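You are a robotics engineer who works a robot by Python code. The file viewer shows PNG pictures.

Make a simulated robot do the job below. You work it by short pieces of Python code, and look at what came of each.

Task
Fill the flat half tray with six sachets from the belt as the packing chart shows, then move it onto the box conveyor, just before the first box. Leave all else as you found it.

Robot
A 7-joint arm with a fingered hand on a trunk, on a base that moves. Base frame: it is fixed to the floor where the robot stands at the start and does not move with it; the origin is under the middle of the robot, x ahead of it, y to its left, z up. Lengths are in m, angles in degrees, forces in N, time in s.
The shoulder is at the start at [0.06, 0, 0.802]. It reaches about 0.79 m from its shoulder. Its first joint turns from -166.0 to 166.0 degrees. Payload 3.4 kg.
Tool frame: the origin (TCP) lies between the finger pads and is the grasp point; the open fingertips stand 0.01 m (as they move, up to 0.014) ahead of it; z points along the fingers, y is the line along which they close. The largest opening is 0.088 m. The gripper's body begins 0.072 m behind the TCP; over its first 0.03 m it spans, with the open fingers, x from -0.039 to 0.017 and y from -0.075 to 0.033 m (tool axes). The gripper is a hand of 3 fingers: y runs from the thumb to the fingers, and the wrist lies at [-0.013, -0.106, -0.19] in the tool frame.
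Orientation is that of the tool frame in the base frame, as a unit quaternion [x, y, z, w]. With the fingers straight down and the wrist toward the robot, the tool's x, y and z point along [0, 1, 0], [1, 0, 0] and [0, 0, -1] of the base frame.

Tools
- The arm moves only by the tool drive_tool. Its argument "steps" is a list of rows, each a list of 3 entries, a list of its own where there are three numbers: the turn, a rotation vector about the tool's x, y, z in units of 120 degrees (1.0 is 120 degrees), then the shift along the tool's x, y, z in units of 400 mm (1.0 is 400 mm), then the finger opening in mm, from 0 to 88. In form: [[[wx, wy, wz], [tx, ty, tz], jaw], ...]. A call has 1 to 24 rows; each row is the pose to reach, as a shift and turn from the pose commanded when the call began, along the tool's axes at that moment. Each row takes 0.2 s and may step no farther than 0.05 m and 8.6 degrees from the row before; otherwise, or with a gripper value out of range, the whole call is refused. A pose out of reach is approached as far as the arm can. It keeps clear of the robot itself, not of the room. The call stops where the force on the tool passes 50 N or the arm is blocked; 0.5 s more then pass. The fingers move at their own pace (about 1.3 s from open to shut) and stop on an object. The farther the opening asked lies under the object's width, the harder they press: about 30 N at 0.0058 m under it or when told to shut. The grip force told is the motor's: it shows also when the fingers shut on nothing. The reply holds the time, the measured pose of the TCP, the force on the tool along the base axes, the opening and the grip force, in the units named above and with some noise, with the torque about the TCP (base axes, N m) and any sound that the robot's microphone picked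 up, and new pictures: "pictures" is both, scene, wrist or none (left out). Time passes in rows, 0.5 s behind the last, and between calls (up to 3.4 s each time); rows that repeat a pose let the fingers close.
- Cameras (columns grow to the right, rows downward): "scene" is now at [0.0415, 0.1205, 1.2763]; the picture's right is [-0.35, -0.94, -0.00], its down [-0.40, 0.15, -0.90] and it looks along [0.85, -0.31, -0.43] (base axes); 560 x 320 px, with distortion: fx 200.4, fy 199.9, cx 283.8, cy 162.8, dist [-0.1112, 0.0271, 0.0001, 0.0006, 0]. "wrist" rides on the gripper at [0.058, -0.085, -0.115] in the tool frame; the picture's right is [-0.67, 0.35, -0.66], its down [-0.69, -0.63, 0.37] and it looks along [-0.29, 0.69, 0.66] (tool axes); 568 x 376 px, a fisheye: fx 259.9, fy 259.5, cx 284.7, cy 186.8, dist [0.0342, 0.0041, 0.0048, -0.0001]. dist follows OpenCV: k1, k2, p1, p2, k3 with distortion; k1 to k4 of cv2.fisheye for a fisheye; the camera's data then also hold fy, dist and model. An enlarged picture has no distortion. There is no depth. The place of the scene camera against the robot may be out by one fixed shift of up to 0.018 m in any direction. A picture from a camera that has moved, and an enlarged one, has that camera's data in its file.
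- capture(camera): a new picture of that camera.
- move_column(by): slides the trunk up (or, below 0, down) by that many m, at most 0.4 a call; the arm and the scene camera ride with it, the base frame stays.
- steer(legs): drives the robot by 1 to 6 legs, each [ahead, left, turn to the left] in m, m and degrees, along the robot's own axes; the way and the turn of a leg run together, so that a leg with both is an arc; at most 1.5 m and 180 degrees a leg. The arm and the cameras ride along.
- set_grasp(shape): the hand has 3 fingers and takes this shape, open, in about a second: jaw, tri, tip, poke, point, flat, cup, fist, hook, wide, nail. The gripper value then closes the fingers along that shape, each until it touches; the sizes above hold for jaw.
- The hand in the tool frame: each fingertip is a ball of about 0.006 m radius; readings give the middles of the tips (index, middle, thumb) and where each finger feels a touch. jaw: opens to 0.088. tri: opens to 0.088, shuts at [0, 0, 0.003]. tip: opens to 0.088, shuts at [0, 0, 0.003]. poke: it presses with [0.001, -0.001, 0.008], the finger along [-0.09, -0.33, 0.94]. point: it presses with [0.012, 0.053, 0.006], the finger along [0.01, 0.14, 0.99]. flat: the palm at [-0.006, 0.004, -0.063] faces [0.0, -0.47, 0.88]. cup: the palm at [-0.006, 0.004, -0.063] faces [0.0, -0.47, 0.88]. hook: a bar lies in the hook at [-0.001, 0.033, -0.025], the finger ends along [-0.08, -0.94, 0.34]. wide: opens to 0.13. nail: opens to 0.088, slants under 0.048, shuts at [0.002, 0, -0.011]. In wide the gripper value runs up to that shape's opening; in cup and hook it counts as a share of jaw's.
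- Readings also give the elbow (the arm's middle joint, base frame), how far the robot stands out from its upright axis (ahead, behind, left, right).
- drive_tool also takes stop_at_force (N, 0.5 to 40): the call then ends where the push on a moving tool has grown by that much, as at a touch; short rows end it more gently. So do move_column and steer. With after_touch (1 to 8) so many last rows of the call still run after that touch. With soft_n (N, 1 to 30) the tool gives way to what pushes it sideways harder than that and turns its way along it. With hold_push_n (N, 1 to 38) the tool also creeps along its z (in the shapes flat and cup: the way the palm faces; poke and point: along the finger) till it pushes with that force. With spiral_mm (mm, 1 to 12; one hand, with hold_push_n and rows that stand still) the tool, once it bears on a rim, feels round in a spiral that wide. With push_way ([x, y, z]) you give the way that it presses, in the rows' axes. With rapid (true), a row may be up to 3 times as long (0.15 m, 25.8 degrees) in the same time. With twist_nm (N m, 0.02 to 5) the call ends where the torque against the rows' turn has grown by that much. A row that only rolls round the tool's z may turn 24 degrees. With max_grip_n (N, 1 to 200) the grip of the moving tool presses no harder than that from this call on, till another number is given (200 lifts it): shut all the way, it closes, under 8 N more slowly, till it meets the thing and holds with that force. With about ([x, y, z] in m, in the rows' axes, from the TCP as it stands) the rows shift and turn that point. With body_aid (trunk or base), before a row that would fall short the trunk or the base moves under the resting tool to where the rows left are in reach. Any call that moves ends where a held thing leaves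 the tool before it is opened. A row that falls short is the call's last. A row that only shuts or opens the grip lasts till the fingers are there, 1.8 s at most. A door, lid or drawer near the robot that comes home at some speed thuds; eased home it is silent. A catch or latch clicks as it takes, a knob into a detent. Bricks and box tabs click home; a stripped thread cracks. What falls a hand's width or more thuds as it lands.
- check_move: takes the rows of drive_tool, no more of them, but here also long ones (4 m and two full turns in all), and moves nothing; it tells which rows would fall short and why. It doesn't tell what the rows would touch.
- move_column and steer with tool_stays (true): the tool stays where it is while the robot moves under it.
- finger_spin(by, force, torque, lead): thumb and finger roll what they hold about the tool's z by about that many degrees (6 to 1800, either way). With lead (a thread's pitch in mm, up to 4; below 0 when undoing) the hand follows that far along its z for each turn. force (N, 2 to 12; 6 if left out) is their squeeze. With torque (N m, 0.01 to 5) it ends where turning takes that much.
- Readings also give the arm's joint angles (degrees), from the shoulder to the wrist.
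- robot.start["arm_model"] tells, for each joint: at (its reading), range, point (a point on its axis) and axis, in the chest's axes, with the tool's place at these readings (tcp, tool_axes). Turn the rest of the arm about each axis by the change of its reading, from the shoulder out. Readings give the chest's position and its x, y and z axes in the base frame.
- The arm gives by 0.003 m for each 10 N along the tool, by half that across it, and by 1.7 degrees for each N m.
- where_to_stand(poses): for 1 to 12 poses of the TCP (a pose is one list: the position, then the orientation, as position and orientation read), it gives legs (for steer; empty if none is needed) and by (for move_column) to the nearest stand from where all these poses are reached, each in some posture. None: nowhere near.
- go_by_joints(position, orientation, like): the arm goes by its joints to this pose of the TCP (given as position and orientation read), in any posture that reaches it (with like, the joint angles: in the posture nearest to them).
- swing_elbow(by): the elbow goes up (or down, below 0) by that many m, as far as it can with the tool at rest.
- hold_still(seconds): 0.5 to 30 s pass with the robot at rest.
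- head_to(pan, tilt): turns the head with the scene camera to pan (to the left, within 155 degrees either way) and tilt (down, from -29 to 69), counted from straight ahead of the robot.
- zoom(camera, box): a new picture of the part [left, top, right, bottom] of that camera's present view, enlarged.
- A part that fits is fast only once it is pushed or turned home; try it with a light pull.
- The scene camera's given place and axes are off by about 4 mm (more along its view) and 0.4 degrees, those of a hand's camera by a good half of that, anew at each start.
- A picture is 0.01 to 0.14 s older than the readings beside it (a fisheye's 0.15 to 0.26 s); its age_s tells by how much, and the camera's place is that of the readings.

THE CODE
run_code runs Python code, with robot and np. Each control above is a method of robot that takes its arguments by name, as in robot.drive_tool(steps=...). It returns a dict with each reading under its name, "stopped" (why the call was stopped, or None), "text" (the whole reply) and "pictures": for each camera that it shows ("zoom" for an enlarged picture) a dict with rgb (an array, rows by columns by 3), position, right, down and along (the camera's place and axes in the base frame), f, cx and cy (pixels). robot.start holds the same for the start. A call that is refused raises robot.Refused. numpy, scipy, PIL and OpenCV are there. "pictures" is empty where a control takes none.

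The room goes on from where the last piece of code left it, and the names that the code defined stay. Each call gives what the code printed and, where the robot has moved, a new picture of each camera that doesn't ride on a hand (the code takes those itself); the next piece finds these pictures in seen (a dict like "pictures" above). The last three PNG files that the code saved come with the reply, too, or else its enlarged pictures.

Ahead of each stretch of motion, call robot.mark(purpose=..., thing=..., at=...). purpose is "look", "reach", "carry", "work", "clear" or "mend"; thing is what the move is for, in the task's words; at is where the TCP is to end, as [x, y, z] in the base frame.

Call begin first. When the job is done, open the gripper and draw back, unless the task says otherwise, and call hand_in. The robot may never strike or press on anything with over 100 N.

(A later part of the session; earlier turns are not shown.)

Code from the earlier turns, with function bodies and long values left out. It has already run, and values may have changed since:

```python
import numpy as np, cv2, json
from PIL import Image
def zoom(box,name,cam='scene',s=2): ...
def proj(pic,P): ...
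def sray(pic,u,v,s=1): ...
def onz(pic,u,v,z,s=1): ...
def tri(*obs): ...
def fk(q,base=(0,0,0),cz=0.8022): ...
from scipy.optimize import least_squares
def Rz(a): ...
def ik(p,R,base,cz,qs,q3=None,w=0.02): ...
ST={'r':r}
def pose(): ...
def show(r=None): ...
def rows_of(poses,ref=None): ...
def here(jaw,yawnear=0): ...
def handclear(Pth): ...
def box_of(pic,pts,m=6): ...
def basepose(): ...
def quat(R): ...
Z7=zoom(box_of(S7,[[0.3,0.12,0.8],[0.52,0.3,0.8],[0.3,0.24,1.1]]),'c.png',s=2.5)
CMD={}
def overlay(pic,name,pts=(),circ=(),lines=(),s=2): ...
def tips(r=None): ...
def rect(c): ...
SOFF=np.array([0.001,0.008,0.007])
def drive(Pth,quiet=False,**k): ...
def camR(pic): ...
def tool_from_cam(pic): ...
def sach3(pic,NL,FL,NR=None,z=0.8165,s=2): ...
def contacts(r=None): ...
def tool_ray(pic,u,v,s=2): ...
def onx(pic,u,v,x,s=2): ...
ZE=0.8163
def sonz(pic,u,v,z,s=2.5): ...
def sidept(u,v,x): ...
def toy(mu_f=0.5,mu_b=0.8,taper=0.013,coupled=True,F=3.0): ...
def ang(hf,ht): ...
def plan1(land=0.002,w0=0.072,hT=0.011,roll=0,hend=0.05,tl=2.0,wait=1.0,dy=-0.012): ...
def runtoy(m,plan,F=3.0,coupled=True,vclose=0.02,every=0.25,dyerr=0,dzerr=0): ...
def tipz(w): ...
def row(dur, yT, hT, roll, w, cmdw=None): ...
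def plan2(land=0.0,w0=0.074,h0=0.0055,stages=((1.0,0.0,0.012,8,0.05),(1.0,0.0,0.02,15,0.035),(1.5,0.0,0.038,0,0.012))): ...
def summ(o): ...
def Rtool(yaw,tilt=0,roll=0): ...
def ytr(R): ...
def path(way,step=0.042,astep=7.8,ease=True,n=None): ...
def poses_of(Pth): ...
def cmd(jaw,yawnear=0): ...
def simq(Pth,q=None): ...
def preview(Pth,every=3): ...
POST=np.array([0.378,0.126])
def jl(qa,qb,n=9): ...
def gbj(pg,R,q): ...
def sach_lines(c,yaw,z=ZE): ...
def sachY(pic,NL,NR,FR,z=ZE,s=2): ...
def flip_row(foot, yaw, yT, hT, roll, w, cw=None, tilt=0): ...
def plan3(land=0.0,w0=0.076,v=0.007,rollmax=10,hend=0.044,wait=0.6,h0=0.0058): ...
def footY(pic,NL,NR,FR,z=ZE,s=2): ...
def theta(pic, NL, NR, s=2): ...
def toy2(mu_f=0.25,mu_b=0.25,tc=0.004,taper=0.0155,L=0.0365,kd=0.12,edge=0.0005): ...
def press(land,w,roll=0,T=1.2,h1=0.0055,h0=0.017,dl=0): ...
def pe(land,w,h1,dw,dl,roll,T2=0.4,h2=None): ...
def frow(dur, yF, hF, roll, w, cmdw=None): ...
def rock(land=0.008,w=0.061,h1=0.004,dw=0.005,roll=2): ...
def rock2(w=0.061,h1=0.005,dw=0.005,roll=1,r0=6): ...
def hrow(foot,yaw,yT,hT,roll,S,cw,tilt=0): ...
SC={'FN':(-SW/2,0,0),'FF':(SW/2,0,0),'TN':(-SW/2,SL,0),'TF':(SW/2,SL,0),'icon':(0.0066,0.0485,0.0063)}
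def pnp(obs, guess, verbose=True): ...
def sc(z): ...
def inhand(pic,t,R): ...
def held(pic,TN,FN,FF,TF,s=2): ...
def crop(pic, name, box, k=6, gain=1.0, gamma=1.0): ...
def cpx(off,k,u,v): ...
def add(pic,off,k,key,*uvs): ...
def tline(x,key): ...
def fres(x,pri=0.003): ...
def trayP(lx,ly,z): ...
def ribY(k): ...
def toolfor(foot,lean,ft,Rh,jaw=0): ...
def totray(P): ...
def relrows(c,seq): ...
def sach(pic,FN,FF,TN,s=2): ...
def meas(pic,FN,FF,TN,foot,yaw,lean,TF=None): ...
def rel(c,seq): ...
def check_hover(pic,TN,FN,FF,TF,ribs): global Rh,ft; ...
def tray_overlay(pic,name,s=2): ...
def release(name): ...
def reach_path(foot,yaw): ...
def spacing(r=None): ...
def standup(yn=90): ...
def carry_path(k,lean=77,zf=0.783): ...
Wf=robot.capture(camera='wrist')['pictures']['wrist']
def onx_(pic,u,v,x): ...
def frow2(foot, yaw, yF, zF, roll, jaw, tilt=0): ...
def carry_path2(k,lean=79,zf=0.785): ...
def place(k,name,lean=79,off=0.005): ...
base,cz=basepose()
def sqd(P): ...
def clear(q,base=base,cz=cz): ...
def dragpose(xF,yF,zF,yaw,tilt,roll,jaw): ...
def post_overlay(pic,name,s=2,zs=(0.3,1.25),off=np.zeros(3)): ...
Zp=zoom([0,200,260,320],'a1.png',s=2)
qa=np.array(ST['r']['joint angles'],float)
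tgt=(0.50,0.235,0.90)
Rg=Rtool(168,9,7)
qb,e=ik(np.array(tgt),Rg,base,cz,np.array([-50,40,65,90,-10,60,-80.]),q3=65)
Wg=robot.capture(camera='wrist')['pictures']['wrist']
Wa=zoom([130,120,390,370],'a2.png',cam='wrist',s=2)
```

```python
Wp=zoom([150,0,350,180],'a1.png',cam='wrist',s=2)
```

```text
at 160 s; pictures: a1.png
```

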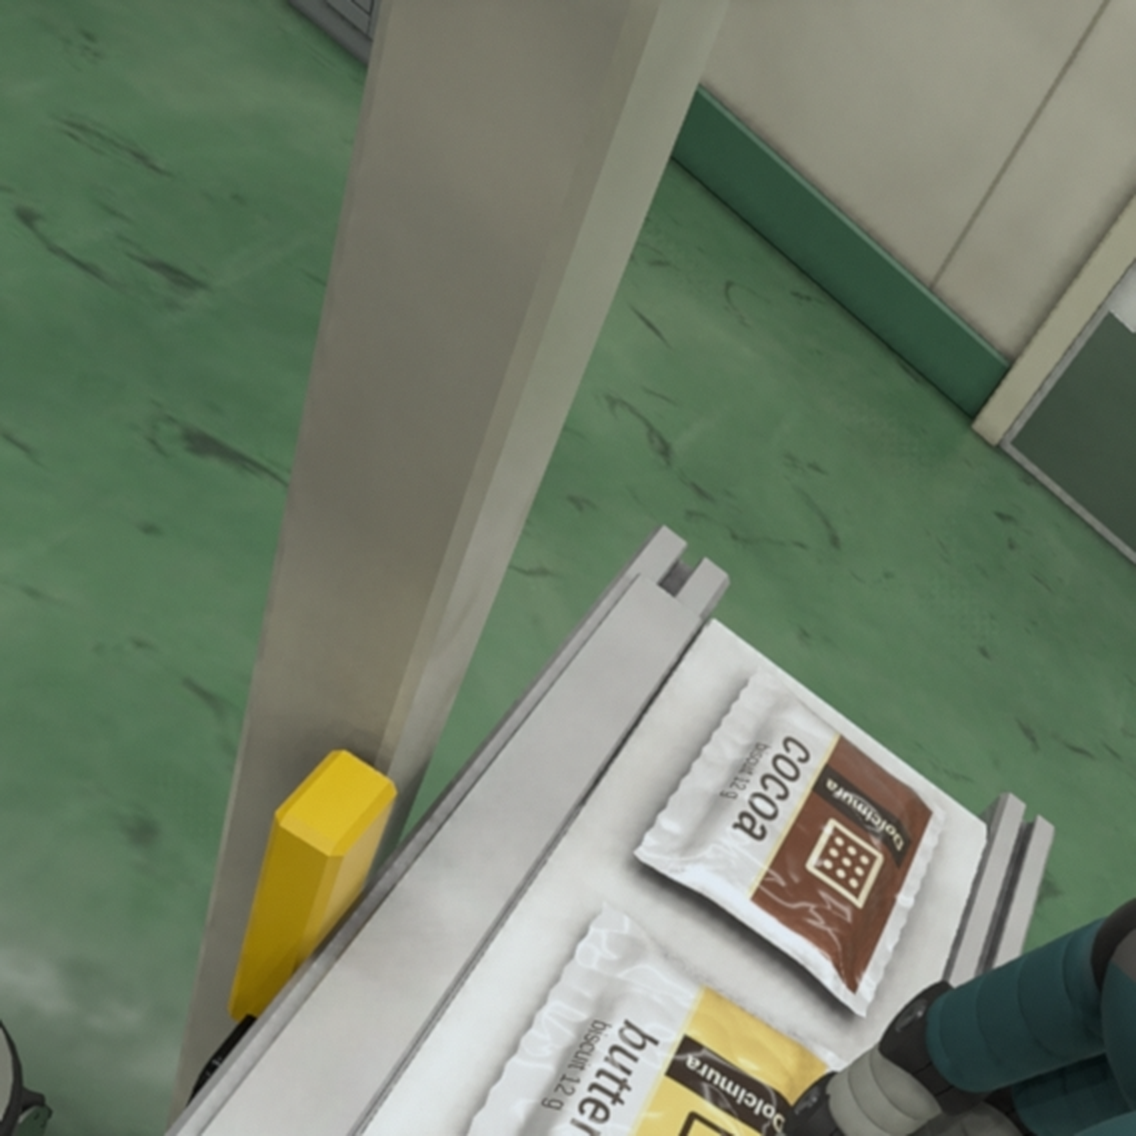

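```python
def bearing(pic,u,v,s=2,off=np.zeros(3)):
    o,d=sray(pic,u,v,s); return (o+off)[:2],d[:2]/np.linalg.norm(d[:2])
B_=[(bearing(Wp,380,0),1),(bearing(Wp,180,1070),1),(bearing(Wp,728,0),-1),(bearing(Wp,425,770),-1),
    (bearing(Zp,0,302,off=np.array([0.002,0.002,0])),-1),(bearing(Zp,620,440,off=np.array([0.002,0.002,0])),-1),(bearing(Zp,450,634,off=np.array([0.002,0.002,0])),1),(bearing(Zp,1010,594,off=np.array([0.002,0.002,0])),1),
    (bearing(Z7,757,0,off=SOFF),1),(bearing(Z7,870,0,off=SOFF),-1)]
def fp(x):
    e=[]
    for (o,d),sg in B_:
        C=[x[:2]+(Rz(-3)@[a*x[2],b*x[2],0])[:2] for a in (1,-1) for b in (1,-1)]
        s=[d[0]*(c-o)[1]-d[1]*(c-o)[0] for c in C]
        e.append(min(abs(max(s)),abs(min(s)))*1000)
    return e
sp=least_squares(fp,[0.374,0.137,0.016],x_scale=0.001); print(sp.x.round(4),np.round(sp.fun,1))
POST=np.array(sp.x[:2])
c6=[np.array(onz(Wp,*uv,ZE,2)) for uv in ((758,668),(635,853),(865,1016),(948,803))]; print(np.round(c6,4))
b5=[np.array(onz(Wa,*uv,ZE,2)) for uv in ((563,117),(424,343),(657,473))]; print(np.round(b5,4))
print('sensor top',tri((Wp,343,752,2),(Zp,908,428,2)),tri((Wp,330,855,2),(Zp,912,480,2)))
```

```text
[0.3729 0.1328 0.0162] [1.5 3.8 0.9 0.2 1.9 2.3 0.5 3.3 2.6 0.7]
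[[0.2645 0.2094 0.8163]
 [0.3548 0.2022 0.8163]
 [0.3601 0.2747 0.8163]
 [0.2643 0.2807 0.8163]]
[[0.3749 0.2022 0.8163]
 [0.4654 0.1971 0.8163]
 [0.4689 0.2698 0.8163]]
sensor top (array([0.4232, 0.1373, 0.86  ]), [0.0112, 0.0112]) (array([0.4019, 0.1365, 0.8039]), [0.0101, 0.0101])
at 160 s; pictures: none, as the robot has not moved
```

```python
POST=np.array([0.373,0.135]); base,cz=basepose()
for tl,yw in ((9,177),(11,179)):
    hv=dragpose(0.256,0.2445,0.838,yw,tl,7,125); dn=dragpose(0.256,0.2445,0.8175,yw,tl,7,125)
    Pt=path([cmd(40,180),[0.39,0.25,0.89,yw,tl,7,100],hv]); Q=simq(list(Pt)+[dn])
    print(len(Pt),np.round(hv,4),'end',Q[-1].round(0),np.min([clear(q,base,cz) for q in Q],0))
print(robot.check_move(steps=rows_of(poses_of(Pt),(CMD['p'],CMD['R'])))['text'][:300])
```

```text
6 [  0.3236   0.2408   0.8495 177.       9.       7.     125.    ] end [-72.  65.  63.  53. -23.  78. -61.] [0.064 0.034 0.065 0.025]
6 [  0.3237   0.2435   0.8495 179.      11.       7.     125.    ] end [-76.  68.  62.  45. -23.  84. -63.] [0.052 0.032 0.071 0.035]
every row is in reach
fingertips at the last pose, as now bent (base frame): [[0.298, 0.238, 0.844], [0.298, 0.253, 0.842], [0.351, 0.243, 0.851]]
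at 160 s; pictures: scene
```

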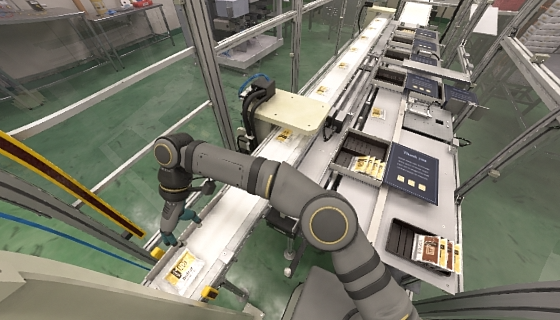

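```python
hv=dragpose(0.256,0.2445,0.838,178,10,7,125)
Pt=path([cmd(40,180),[0.39,0.25,0.885,178,10,7,110],hv],step=0.034); print(len(Pt))
r=drive(Pt); print(np.round(tips(),4), clear(np.array(r['joint angles']),base,cz))
Wa=zoom([130,60,400,370],'a1.png',cam='wrist',s=2)
Zp=zoom([60,150,260,320],'a2.png',s=2)
```

```text
7
t 162.4 stopped None p [0.3261 0.2416 0.8481] yaw/tilt/roll [177.9  10.    6.9] F [-0.1, 1.0, 0.9] T [0.01, 0.0, 0.02] w 0.1223 g 0.1
  q [-74.3, 63.8, 61.8, 48.0, -21.2, 83.3, -61.8] elbow [0.5199, -0.0091, 1.0298] base [0.429, -0.2506, 0.5] chest [0.4268, -0.247, 0.9309] tips [[0.0049, 0.0676, -0.0086], [-0.0078, 0.0684, -0.0092], [-0.0002, -0.068, -0.0099]]
   {"joints allow a turn about the tool's z of": [90.0, -10.0]}
  err [ 2.4 -0.5 -1.4]
[[0.2578 0.2393 0.8493]
 [0.2574 0.2519 0.8476]
 [0.3925 0.2425 0.8658]] [0.063 0.036 0.066 0.029]
at 162 s; pictures: scene, a1.png, a2.png
```

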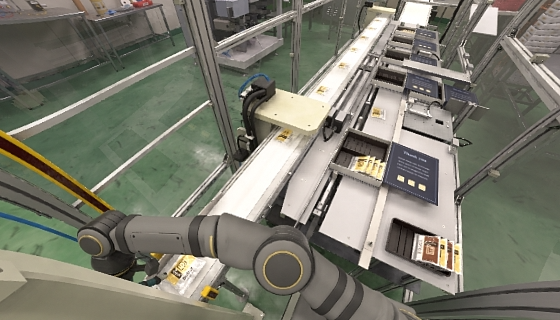

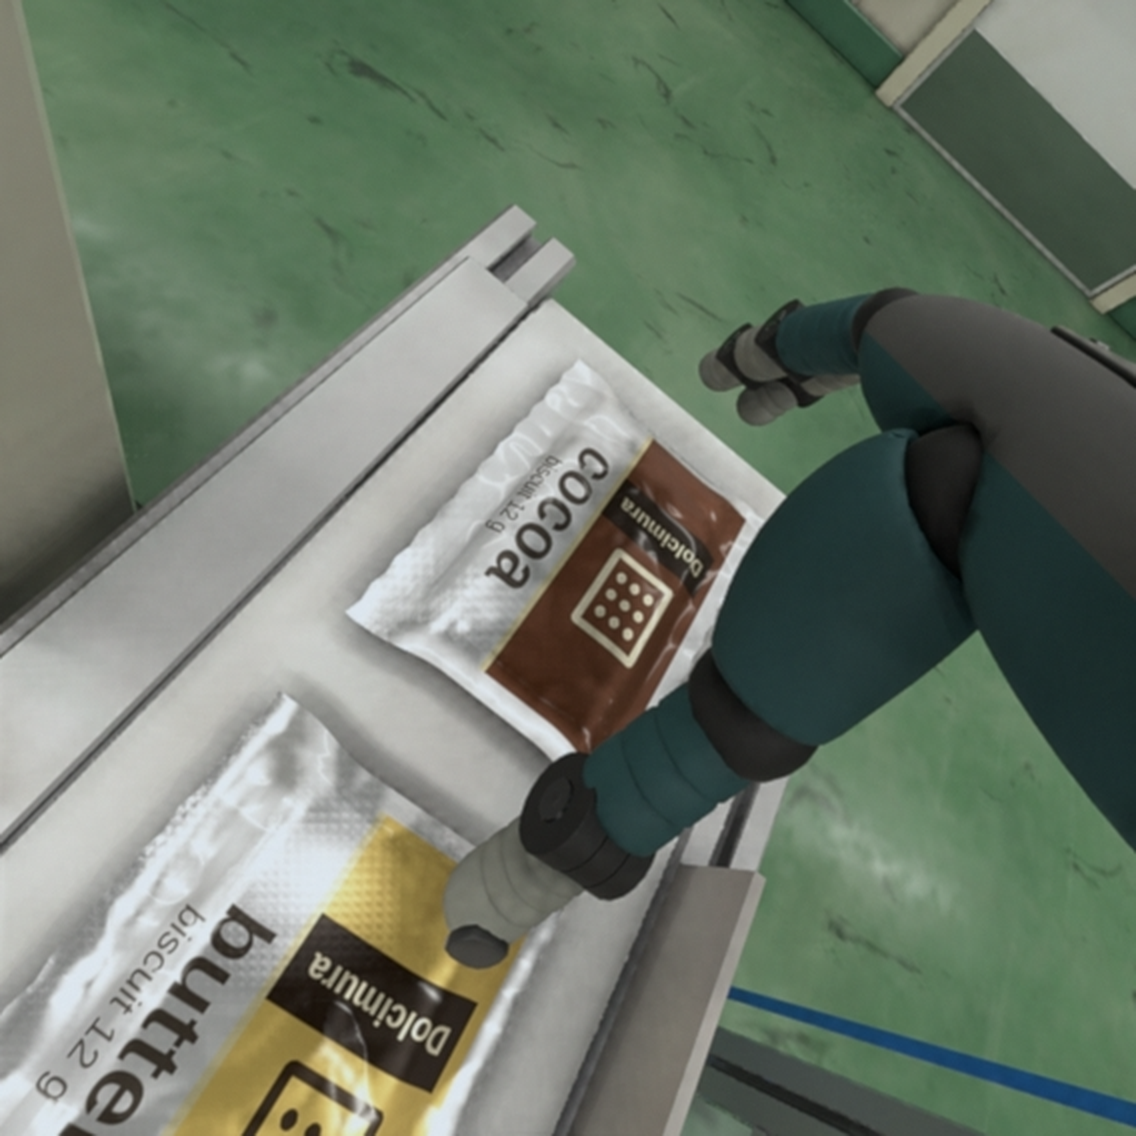

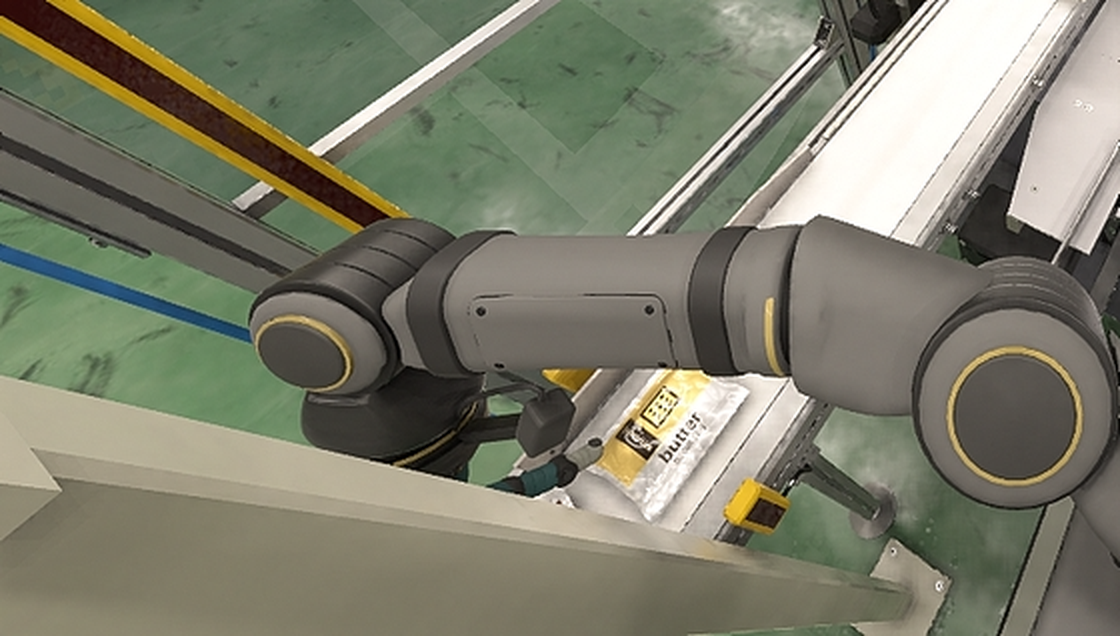

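```python
a_,b_,c_=[np.array(onz(Wa,*uv,ZE,2)) for uv in ((582,357),(346,612),(283,691))]; print(a_.round(4),b_.round(4),c_.round(4),tool_from_cam(Wa)[0].round(4))
d_=(b_-a_)/np.linalg.norm(b_-a_); print('yaw',np.degrees(np.arctan2(d_[1],d_[0])),'mid of far side',(a_+0.0364*np.array([-d_[1],d_[0],0])).round(4))
TIPW=np.array([-0.0015,0.068,-0.009])
def dp(xF,yF,zF,yaw,tilt,roll,jaw=125):
    R=Rtool(yaw,tilt,roll); return [*(np.array([xF,yF,zF])-R@TIPW),yaw,tilt,roll,jaw]
c=cmd(125,180); print('cmd tips mid',(CMD['p']+CMD['R']@TIPW).round(4))
x0_,y0_=0.2555,0.2445
down=[dp(x0_,y0_,z,178,10,7) for z in (0.838,0.827,0.820)]+[dp(x0_+0.003,y0_,0.8178,178,10,7)]
sl=np.tan(np.radians(-5.0))
xs=[0.265,0.277,0.292,0.308,0.326,0.346,0.368,0.39,0.412,0.434,0.455,0.473,0.486,0.493]
push=[dp(x,y0_+sl*(x-0.26),0.8178,np.interp(x,[0.30,0.42],[178,175]),np.interp(x,[0.30,0.45],[10,5]),7) for x in xs]
Pth=down+push; Q=simq(Pth); print(len(Pth),np.min([clear(q,base,cz) for q in Q],0),Q[-1].round(0),np.round(Pth[-1],3))
print(robot.check_move(steps=rows_of(poses_of(Pth),(CMD['p'],CMD['R'])))['text'][:300])
```

```text
[0.26   0.2096 0.8163] [0.3532 0.2017 0.8163] [0.3717 0.2015 0.8163] [0.3252 0.2417 0.8496]
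yaw -4.890865466876764 mid of far side [0.2631 0.2459 0.8163]
cmd tips mid [0.2552 0.2461 0.8499]
18 [0.061 0.035 0.059 0.028] [-40.  61.  63.  65. -21.  81. -83.] [  0.561   0.217   0.817 175.      5.      7.    125.   ]
every row is in reach
fingertips at the last pose, as now bent (base frame): [[0.492, 0.218, 0.819], [0.494, 0.232, 0.817], [0.627, 0.212, 0.835]]
at 162 s; pictures: scene
```

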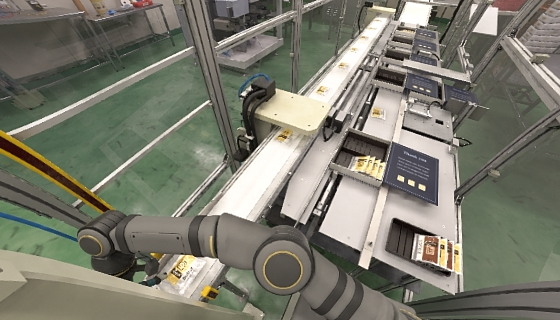

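```python
x0_=0.253
down=[dp(x0_,y0_,z,178,10,7) for z in (0.838,0.827,0.820)]+[dp(x0_+0.003,y0_,0.8178,178,10,7)]
robot.mark(purpose='work',thing='slide the last butter and cocoa sachets out from behind the post',at=[0.561,0.217,0.817])
r=drive(down+push[:6]); contacts(); print(np.round(tips(),4))
Wa=zoom([100,100,400,376],'a1.png',cam='wrist',s=2)
Zp=zoom([130,190,260,310],'a2.png',s=2)
```

```text
t 164.9 stopped None p [0.4133 0.2331 0.8187] yaw/tilt/roll [177.    8.5   6.8] F [0.2, 0.3, 1.0] T [0.04, 0.11, 0.02] w 0.1249 g 0.1
  q [-57.9, 61.5, 61.7, 62.8, -19.9, 77.5, -69.7] elbow [0.5846, -0.0295, 1.0396] base [0.429, -0.2506, 0.5] chest [0.4269, -0.2472, 0.9309] tips [[0.0045, 0.0679, -0.0099], [-0.0078, 0.0684, -0.0092], [0.0007, -0.0691, -0.0107]]
   {'touch': [None, [-0.0118, 0.0715, -0.0029], None], "joints allow a turn about the tool's z of": [130.0, -30.0]}
  err [-1.1  1.5  1.3]
   index [0.0045, 0.0679, -0.0099] None None
   middle [-0.0078, 0.0684, -0.0092] [-0.0118, 0.0715, -0.0029] [-4.   3.1  6.3]
   thumb [0.0007, -0.0691, -0.0107] None None
[[0.3446 0.2325 0.8211]
 [0.3448 0.2446 0.8186]
 [0.4807 0.2316 0.8374]]
at 165 s; pictures: scene, a1.png, a2.png
```

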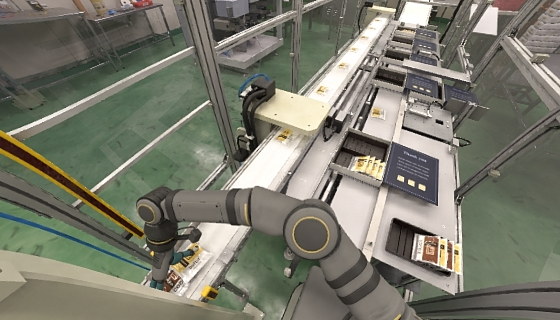

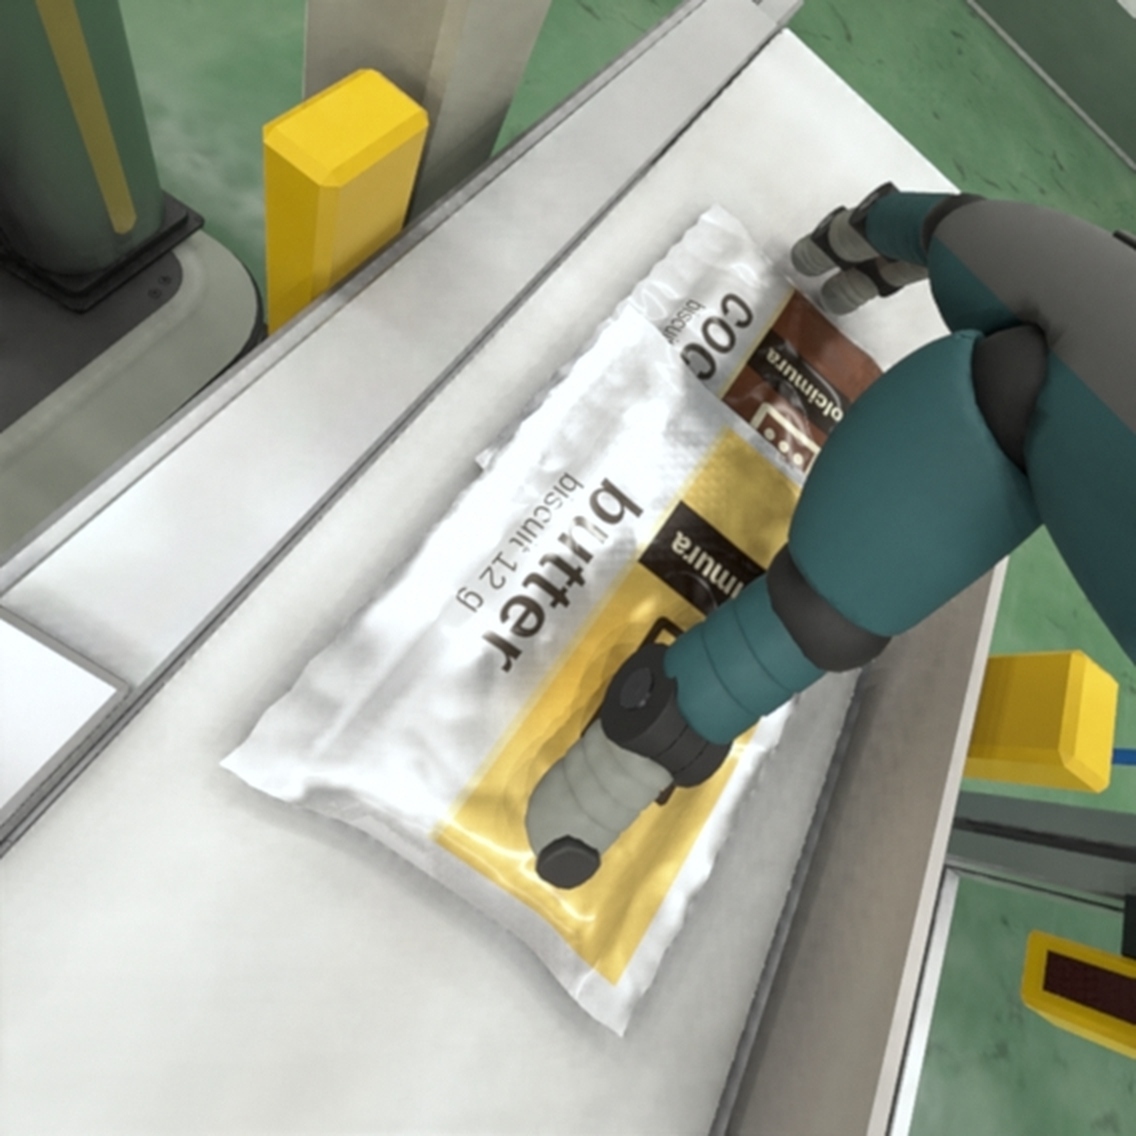

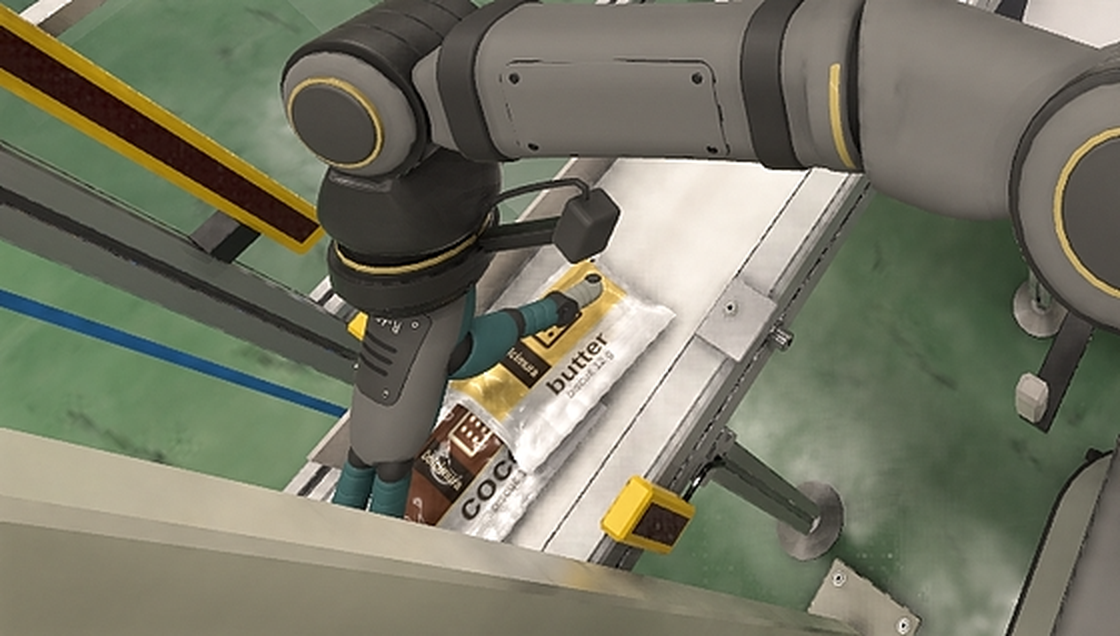

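```python
t_,R_=pnp([(Wa,'FN',632,308,2),(Wa,'FF',219,763,2),(Wa,'TF',622,1037,2),(Zp,'FN',522,477,2),(Zp,'FF',676,312,2),(Zp,'TN',447,385,2),(Zp,'TF',588,257,2)][:3],([0.45,0.197,0.82],-4,0))
for k in ('FN','FF','TN','TF'): print('butter',k,(t_+R_@np.array(SC[k])).round(4))
print('FN tri',tri((Wa,632,308,2),(Zp,522,477,2)),'FF tri',tri((Wa,219,763,2),(Zp,676,312,2)))
print('cocoa',np.round(onz(Wa,717,203,ZE,2),4),np.round(onz(Wa,474,459,ZE,2),4),tool_from_cam(Wa)[0].round(4))
```

```text
foot [0.4448 0.1939 0.826 ] yaw -5.9 lean -6.1 skew 2.5 rms 0.0 edge z [np.float64(0.828), np.float64(0.824)]
butter FN [0.3985 0.1989 0.828 ]
butter FF [0.4911 0.1889 0.824 ]
butter TN [0.4059 0.2709 0.8203]
butter TF [0.4985 0.2609 0.8163]
FN tri (array([0.4006, 0.1962, 0.8275]), [0.0034, 0.0034]) FF tri (array([0.4957, 0.1889, 0.7912]), [0.0023, 0.0023])
cocoa [0.3473 0.2025 0.8163] [0.4382 0.1919 0.8163] [0.4132 0.2315 0.8177]
at 165 s; pictures: none, as the robot has not moved
```

```python
xa=0.346; ya=y0_+sl*(xa-0.26); sl2=np.tan(np.radians(-4.8))
xs=[0.357,0.376,0.398,0.42,0.442,0.463,0.48,0.491,0.495]
push2=[dp(x,ya+sl2*(x-xa),0.8182,np.interp(x,[0.35,0.45],[177,176]),np.interp(x,[0.346,0.42],[8.4,1]),7) for x in xs]
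Q=simq(push2); print(np.min([clear(q,base,cz) for q in Q],0),Q[-1].round(0))
r=drive(push2); contacts(); print(np.round(tips(),4))
Wa=zoom([100,100,400,376],'a1.png',cam='wrist',s=2)
Zp=zoom([170,170,280,280],'a2.png',s=2)
```

```text
[0.145 0.11  0.063 0.086] [-37.  59.  64.  70. -21.  77. -86.]
t 167.1 stopped None p [0.5648 0.2192 0.8176] yaw/tilt/roll [175.9   0.8   6.8] F [-1.4, 0.5, 0.3] T [-0.04, 0.01, -0.04] w 0.1251 g 0.1
  q [-37.1, 58.7, 62.9, 69.3, -19.9, 77.0, -86.6] elbow [0.6499, -0.0818, 1.0525] base [0.429, -0.2506, 0.5] chest [0.4272, -0.2472, 0.9309] tips [[0.0045, 0.0679, -0.0099], [-0.0099, 0.0695, -0.0082], [0.0007, -0.0691, -0.0107]]
   {"joints allow a turn about the tool's z of": [90.0, -40.0]}
  err [1.5 1.  0. ]
   index [0.0045, 0.0679, -0.0099] None None
   middle [-0.0099, 0.0695, -0.0082] None None
   thumb [0.0007, -0.0691, -0.0107] None None
[[0.4961 0.2197 0.8195]
 [0.4957 0.2341 0.8174]
 [0.632  0.2139 0.8364]]
at 167 s; pictures: scene, a1.png, a2.png
```

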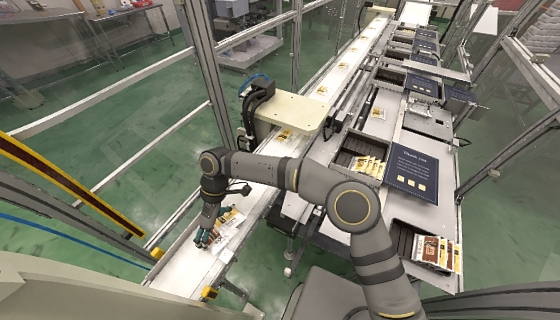

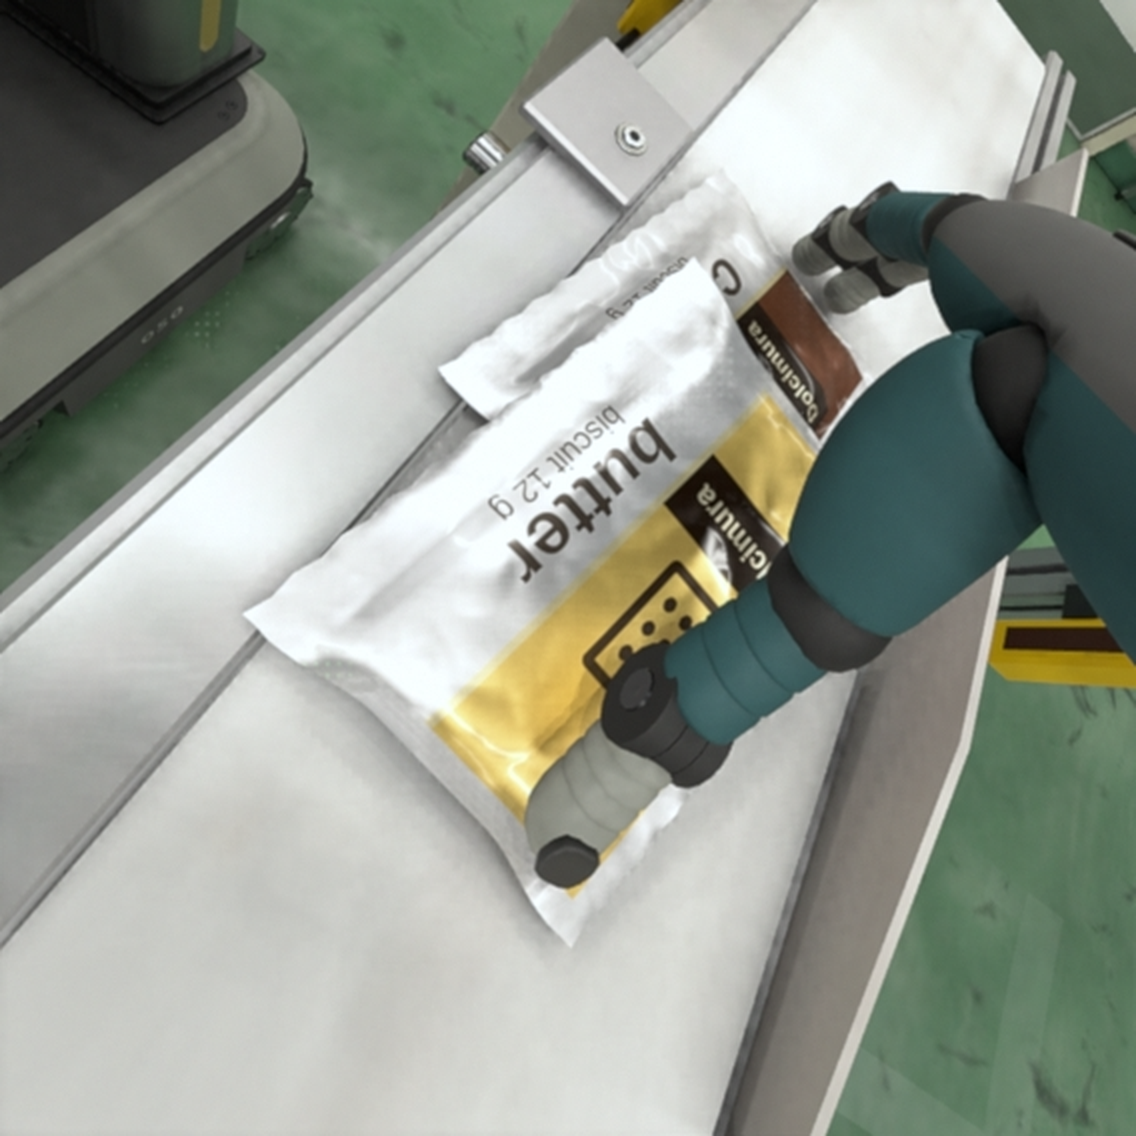

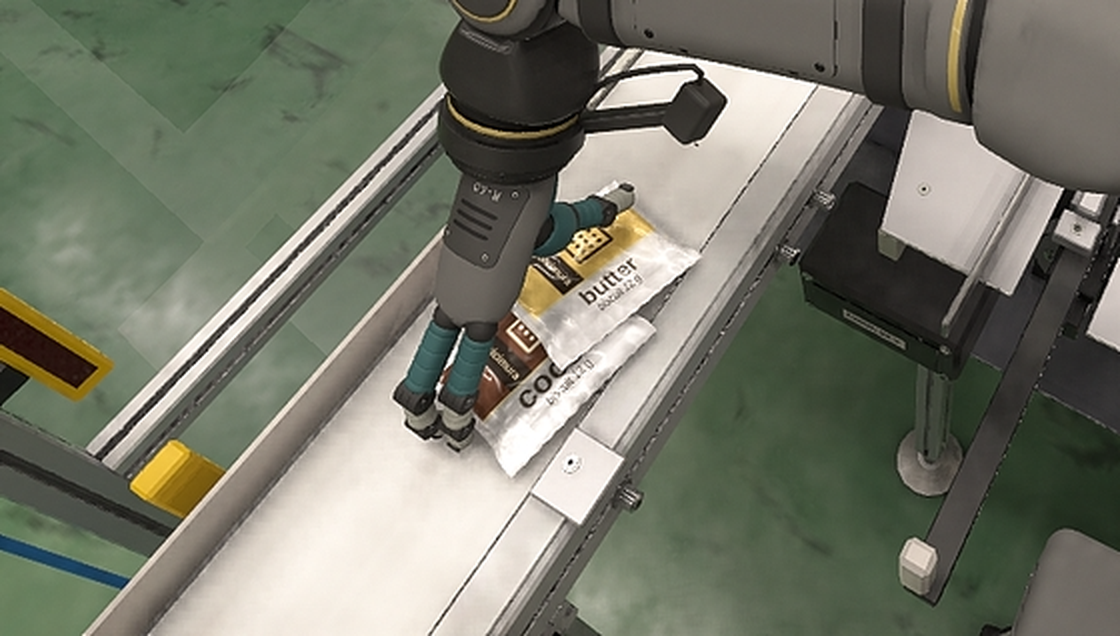

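```python
print('cocoa',np.round(onz(Wa,722,170,ZE,2),4),np.round(onz(Wa,438,368,ZE,2),4),tool_from_cam(Wa)[0].round(4))
Zq=dict(Zp); Zq['position']=Zp['position']+np.array([0.002,0.003,0.002])
for nm,a,b in (('cocoa FN',(722,170),(511,478)),('cocoa FF',(438,368),(656,324)),('butter FN',(693,256),(561,369)),('butter FF',(244,614),(702,255)),('butter TF',(571,947),(613,181))):
    print(nm,tri((Wa,*a,2),(Zq,*b,2)))
t_,R_=pnp([(Wa,'FN',693,256,2),(Wa,'FF',244,614,2),(Wa,'TF',571,947,2),(Zq,'FN',561,369,2),(Zq,'FF',702,255,2),(Zq,'TF',613,181,2)],([0.58,0.18,0.825],-10,0))
for k in ('FN','FF','TN','TF'): print('butter',k,(t_+R_@np.array(SC[k])).round(4))
```

```text
cocoa [0.4939 0.1861 0.8163] [0.5813 0.1637 0.8163] [0.5641 0.2186 0.816 ]
cocoa FN (array([0.4945, 0.1825, 0.815 ]), [0.0039, 0.0039])
cocoa FF (array([0.5847, 0.16  , 0.8197]), [0.004, 0.004])
butter FN (array([0.5428, 0.1823, 0.8379]), [0.0035, 0.0035])
butter FF (array([0.6288, 0.1617, 0.8114]), [0.0045, 0.0045])
butter TF (array([0.6403, 0.2189, 0.8362]), [0.0026, 0.0026])
foot [0.5855 0.1718 0.8247] yaw -13.7 lean 1.4 skew 16.9 rms 2.38 edge z [np.float64(0.8383), np.float64(0.8112)]
butter FN [0.5421 0.182  0.8383]
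butter FF [0.6289 0.1615 0.8112]
butter TN [0.5594 0.2527 0.8401]
butter TF [0.6461 0.2322 0.813 ]
at 167 s; pictures: none, as the robot has not moved
```

```python
def fork(xT,yM,z,yaw=97,jaw=34):
    # xT: thumb tip x; yM: middle between the tips; z: tip height
    R=Rtool(yaw,0,0); S=(jaw/1000+0.0122); T=R@[0,-S/2,0.003]
    return [xT-T[0],yM,z+0.003,yaw,0,0,jaw]
c=cmd(125,180); print(np.round(c,3))
s0=fork(0.530,0.216,0.838)
way=[c,[0.558,0.217,0.852,170,0.5,6,115],[0.548,0.216,0.868,150,0,4,80],[0.534,0.216,0.866,118,0,1,45],[s0[0],0.216,0.853,101,0,0,34],s0]
P1=path(way,step=0.035,astep=8.2); P1[:,6]=np.maximum(P1[:,6],34); print(len(P1)); print(np.round(P1,3)); preview(P1)
P2=[fork(x,y,z) for x,y,z in ((0.540,0.216,0.838),(0.551,0.216,0.8355),(0.563,0.216,0.8325),(0.576,0.216,0.830),(0.589,0.216,0.8265),(0.601,0.216,0.8205),(0.614,0.216,0.8185),(0.627,0.216,0.818),(0.635,0.216,0.818))]
for w in (P2[0],P2[-1]):
    R=Rtool(*w[3:6]); print([np.round(np.array(w[:3])+R@t,4) for t in ([0,-0.0231,0.003],[-0.009,0.0231,0.003])])
```

```text
[  0.563   0.218   0.818 176.      1.      7.    125.   ]
11
[[  0.561   0.218   0.837 173.471   0.742   6.533 120.833]
 [  0.556   0.217   0.858 165.943   0.333   5.514 107.724]
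 [  0.552   0.216   0.866 157.799   0.092   4.721  92.616]
 [  0.548   0.216   0.868 149.646   0.      3.966  79.516]
 [  0.544   0.216   0.868 141.498   0.      3.15   68.931]
 [  0.541   0.216   0.867 133.35    0.      2.33   59.475]
 [  0.537   0.216   0.867 125.196   0.      1.571  51.22 ]
 [  0.534   0.216   0.866 117.032   0.      0.93   44.215]
 [  0.529   0.216   0.862 108.867   0.      0.306  37.335]
 [  0.527   0.216   0.852 100.685   0.      0.     34.   ]
 [  0.527   0.216   0.841  97.      0.      0.     34.   ]]
    1 [  0.561   0.218   0.837 173.471   0.742   6.533] [-36.  56.  64.  70. -18.  77. -84.] [ 0.65 -0.09  1.06] [0.328 0.256 0.182 0.234]
    4 [  0.548   0.216   0.868 149.646   0.      3.966] [-27.  45.  66.  84. -11.  60. -65.] [ 0.65 -0.13  1.11] [0.35  0.244 0.169 0.194]
    7 [  0.537   0.216   0.867 125.196   0.      1.571] [-22.  33.  65.  99.  -6.  40. -45.] [ 0.62 -0.16  1.14] [0.356 0.214 0.159 0.146]
    10 [  0.527   0.216   0.852 100.685   0.      0.   ] [-31.  19.  54. 110.  -5.  23. -18.] [ 0.56 -0.17  1.17] [0.334 0.168 0.149 0.095]
    11 [ 0.527  0.216  0.841 97.     0.     0.   ] [-36.  18.  49. 112.  -8.  20. -11.] [ 0.55 -0.17  1.17] [0.327 0.162 0.147 0.089]
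every row is in reach
fingertips at the last pose, as now bent (base frame): [[0.514, 0.283, 0.851], [0.529, 0.286, 0.85], [0.536, 0.148, 0.852]]
[array([0.54  , 0.1931, 0.838 ]), array([0.5433, 0.24  , 0.838 ])]
[array([0.635 , 0.1931, 0.818 ]), array([0.6383, 0.24  , 0.818 ])]
at 167 s; pictures: scene
```

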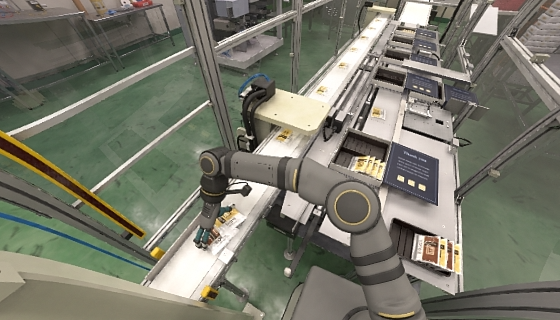

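```python
P1[0,6]=125
robot.mark(purpose='mend',thing='slide the butter sachet (5) off the cocoa sachet',at=[0.632,0.216,0.821])
r=drive(P1); contacts(); print(np.round(tips(),4))
Wa=zoom([150,100,420,376],'a1.png',cam='wrist',s=2)
Zp=zoom([180,190,260,270],'a2.png',s=2)
```

```text
t 170.0 stopped None p [0.5264 0.2169 0.8423] yaw/tilt/roll [96.9 -0.1  0.2] F [-0.2, -0.8, -0.5] T [-0.01, -0.01, 0.0] w 0.0324 g 0.1
  q [-34.8, 18.0, 49.8, 111.7, -9.1, 20.9, -10.2] elbow [0.5567, -0.1669, 1.1733] base [0.429, -0.2506, 0.5] chest [0.427, -0.2474, 0.9305] tips [[0.0043, 0.021, 0.0027], [-0.0087, 0.0221, 0.0035], [-0.0004, -0.0209, 0.0018]]
   {"joints allow a turn about the tool's z of": [10.0, -120.0]}
  err [-0.8  0.9  1.3]
   index [0.0043, 0.021, 0.0027] None None
   middle [-0.0087, 0.0221, 0.0035] None None
   thumb [-0.0004, -0.0209, 0.0018] None None
[[0.5196 0.2372 0.8395]
 [0.5324 0.2399 0.8387]
 [0.5293 0.1962 0.8406]]
at 170 s; pictures: scene, a1.png, a2.png
```

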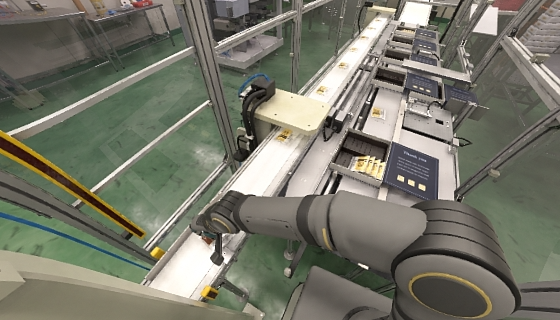

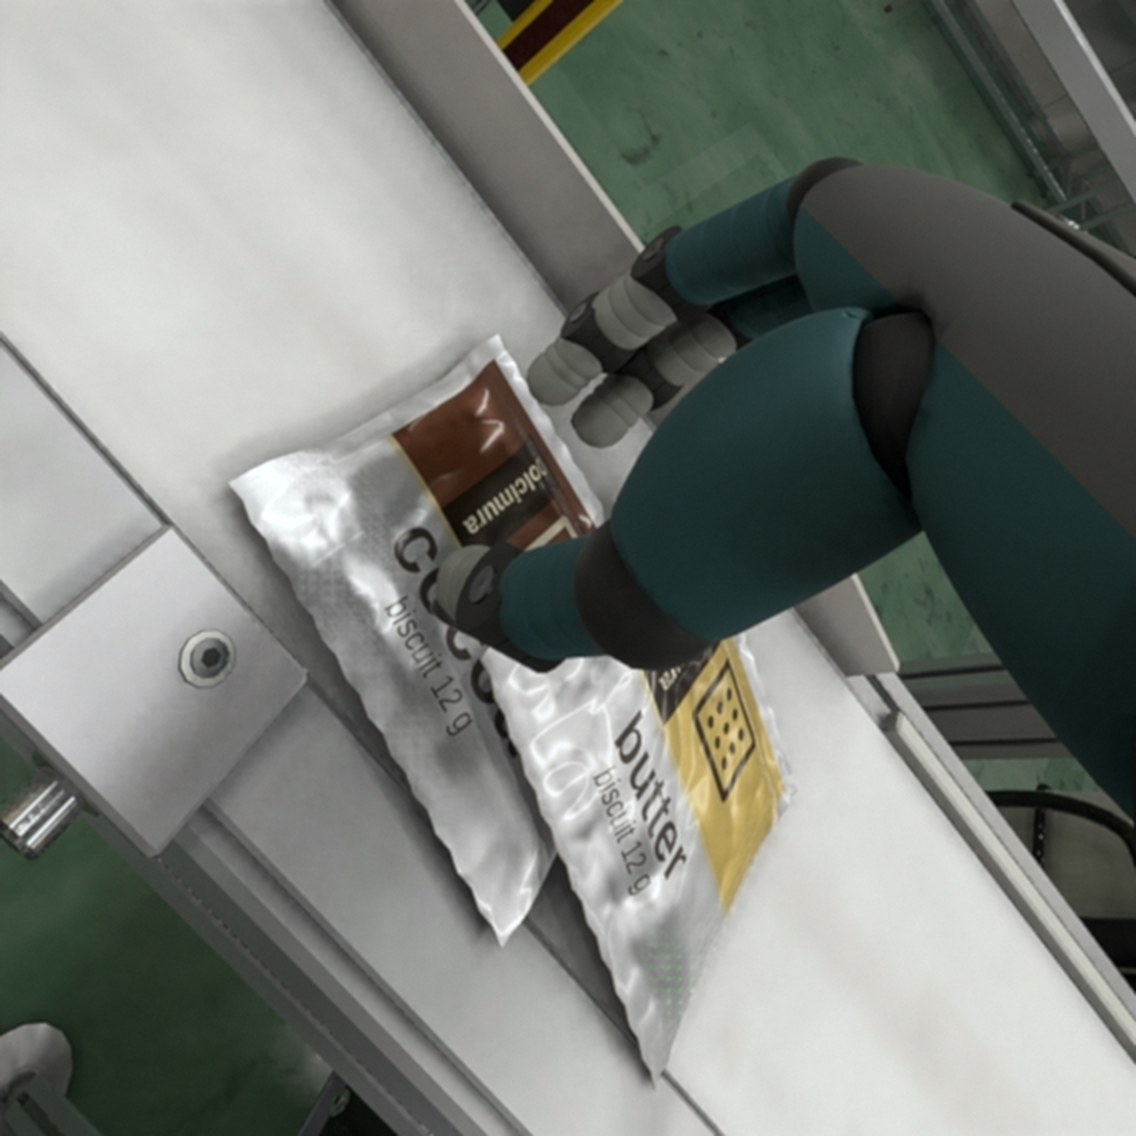

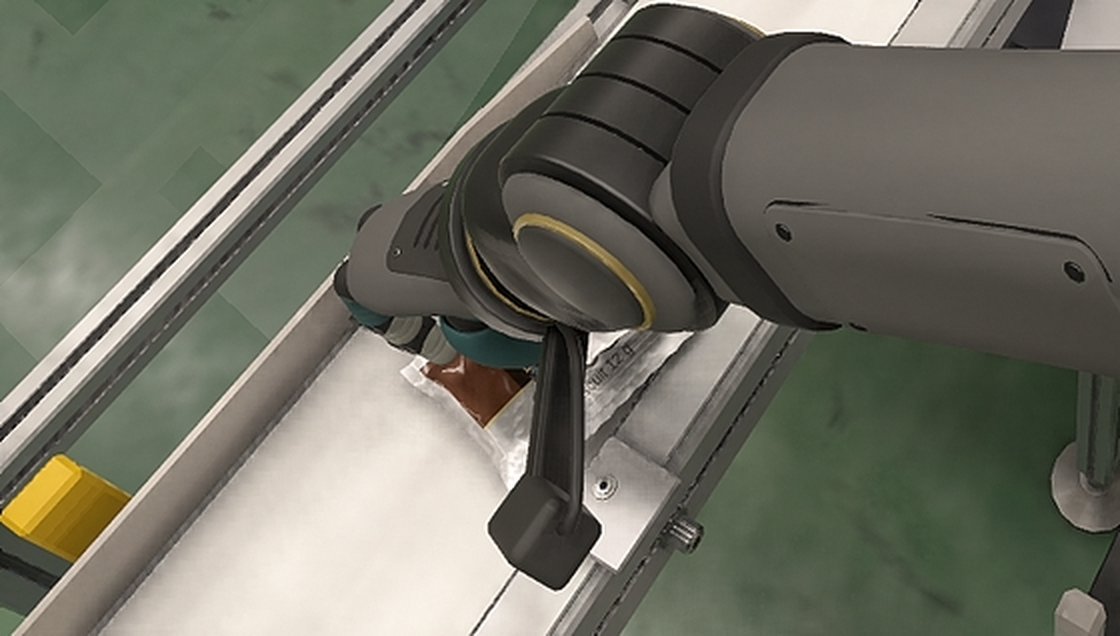

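```python
f6,y6=sach(Wa,(229,485),(502,945),(497,333))
for z in (0.811,0.8163): print(z,np.round(onz(Wa,654,1088,z,2),4),np.round(onz(Wa,797,797,z,2),4))
for z in (0.828,0.833,0.838): print('FN',np.round(onz(Wa,478,655,z,2),4))
t_,R_=pnp([(Wa,'FN',478,655,2),(Wa,'FF',654,1088,2),(Wa,'TF',797,797,2)],([0.585,0.175,0.825],-14,0))
for k in ('FN','FF','TN','TF'): print('butter',k,(t_+R_@np.array(SC[k])).round(4))
```

```text
foot [0.5364 0.1773 0.8163] w 0.0929 l 0.0734 yaw -13.8 / -13.6
0.811 [0.6309 0.168  0.811 ] [0.6507 0.2398 0.811 ]
0.8163 [0.6254 0.1665 0.8163] [0.6445 0.2356 0.8163]
FN [0.5427 0.1938 0.828 ]
FN [0.5402 0.1912 0.833 ]
FN [0.5377 0.1885 0.838 ]
foot [0.5841 0.1792 0.8234] yaw -15.2 lean 0.2 skew 12.0 rms 0.0 edge z [np.float64(0.8332), np.float64(0.8137)]
butter FN [0.5401 0.1911 0.8332]
butter FF [0.6281 0.1672 0.8137]
butter TN [0.5593 0.2613 0.8334]
butter TF [0.6472 0.2375 0.814 ]
at 170 s; pictures: none, as the robot has not moved
```

```python
P2=[fork(x,y,z) for x,y,z in ((0.533,0.221,0.8345),(0.545,0.2215,0.8325),(0.559,0.2212,0.831),(0.574,0.2206,0.8298),(0.589,0.220,0.8268),(0.603,0.2195,0.821),(0.619,0.219,0.8185),(0.634,0.2183,0.818),(0.645,0.218,0.818))]
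r=drive(P2); contacts(); print(np.round(tips(),4))
Wa=zoom([150,100,420,376],'a1.png',cam='wrist',s=2)
```

```text
t 172.2 stopped None p [0.6427 0.2169 0.8211] yaw/tilt/roll [96.9 -0.1  0.2] F [-0.3, -0.2, -0.1] T [0.03, 0.06, -0.01] w 0.0342 g 0.1
  q [-20.7, 31.6, 52.0, 102.7, -9.8, 24.8, -27.8] elbow [0.6227, -0.1673, 1.1425] base [0.429, -0.2506, 0.5] chest [0.4273, -0.2474, 0.9305] tips [[0.0057, 0.0236, 0.0028], [-0.0092, 0.0226, 0.0035], [0.0005, -0.023, 0.0018]]
   {"joints allow a turn about the tool's z of": [160.0, -100.0]}
  err [ 0.5 -1.1  0.1]
   index [0.0057, 0.0236, 0.0028] None None
   middle [-0.0092, 0.0226, 0.0035] None None
   thumb [0.0005, -0.023, 0.0018] None None
[[0.6342 0.2396 0.8182]
 [0.6491 0.2404 0.8175]
 [0.645  0.194  0.8194]]
at 172 s; pictures: scene, a1.png
```

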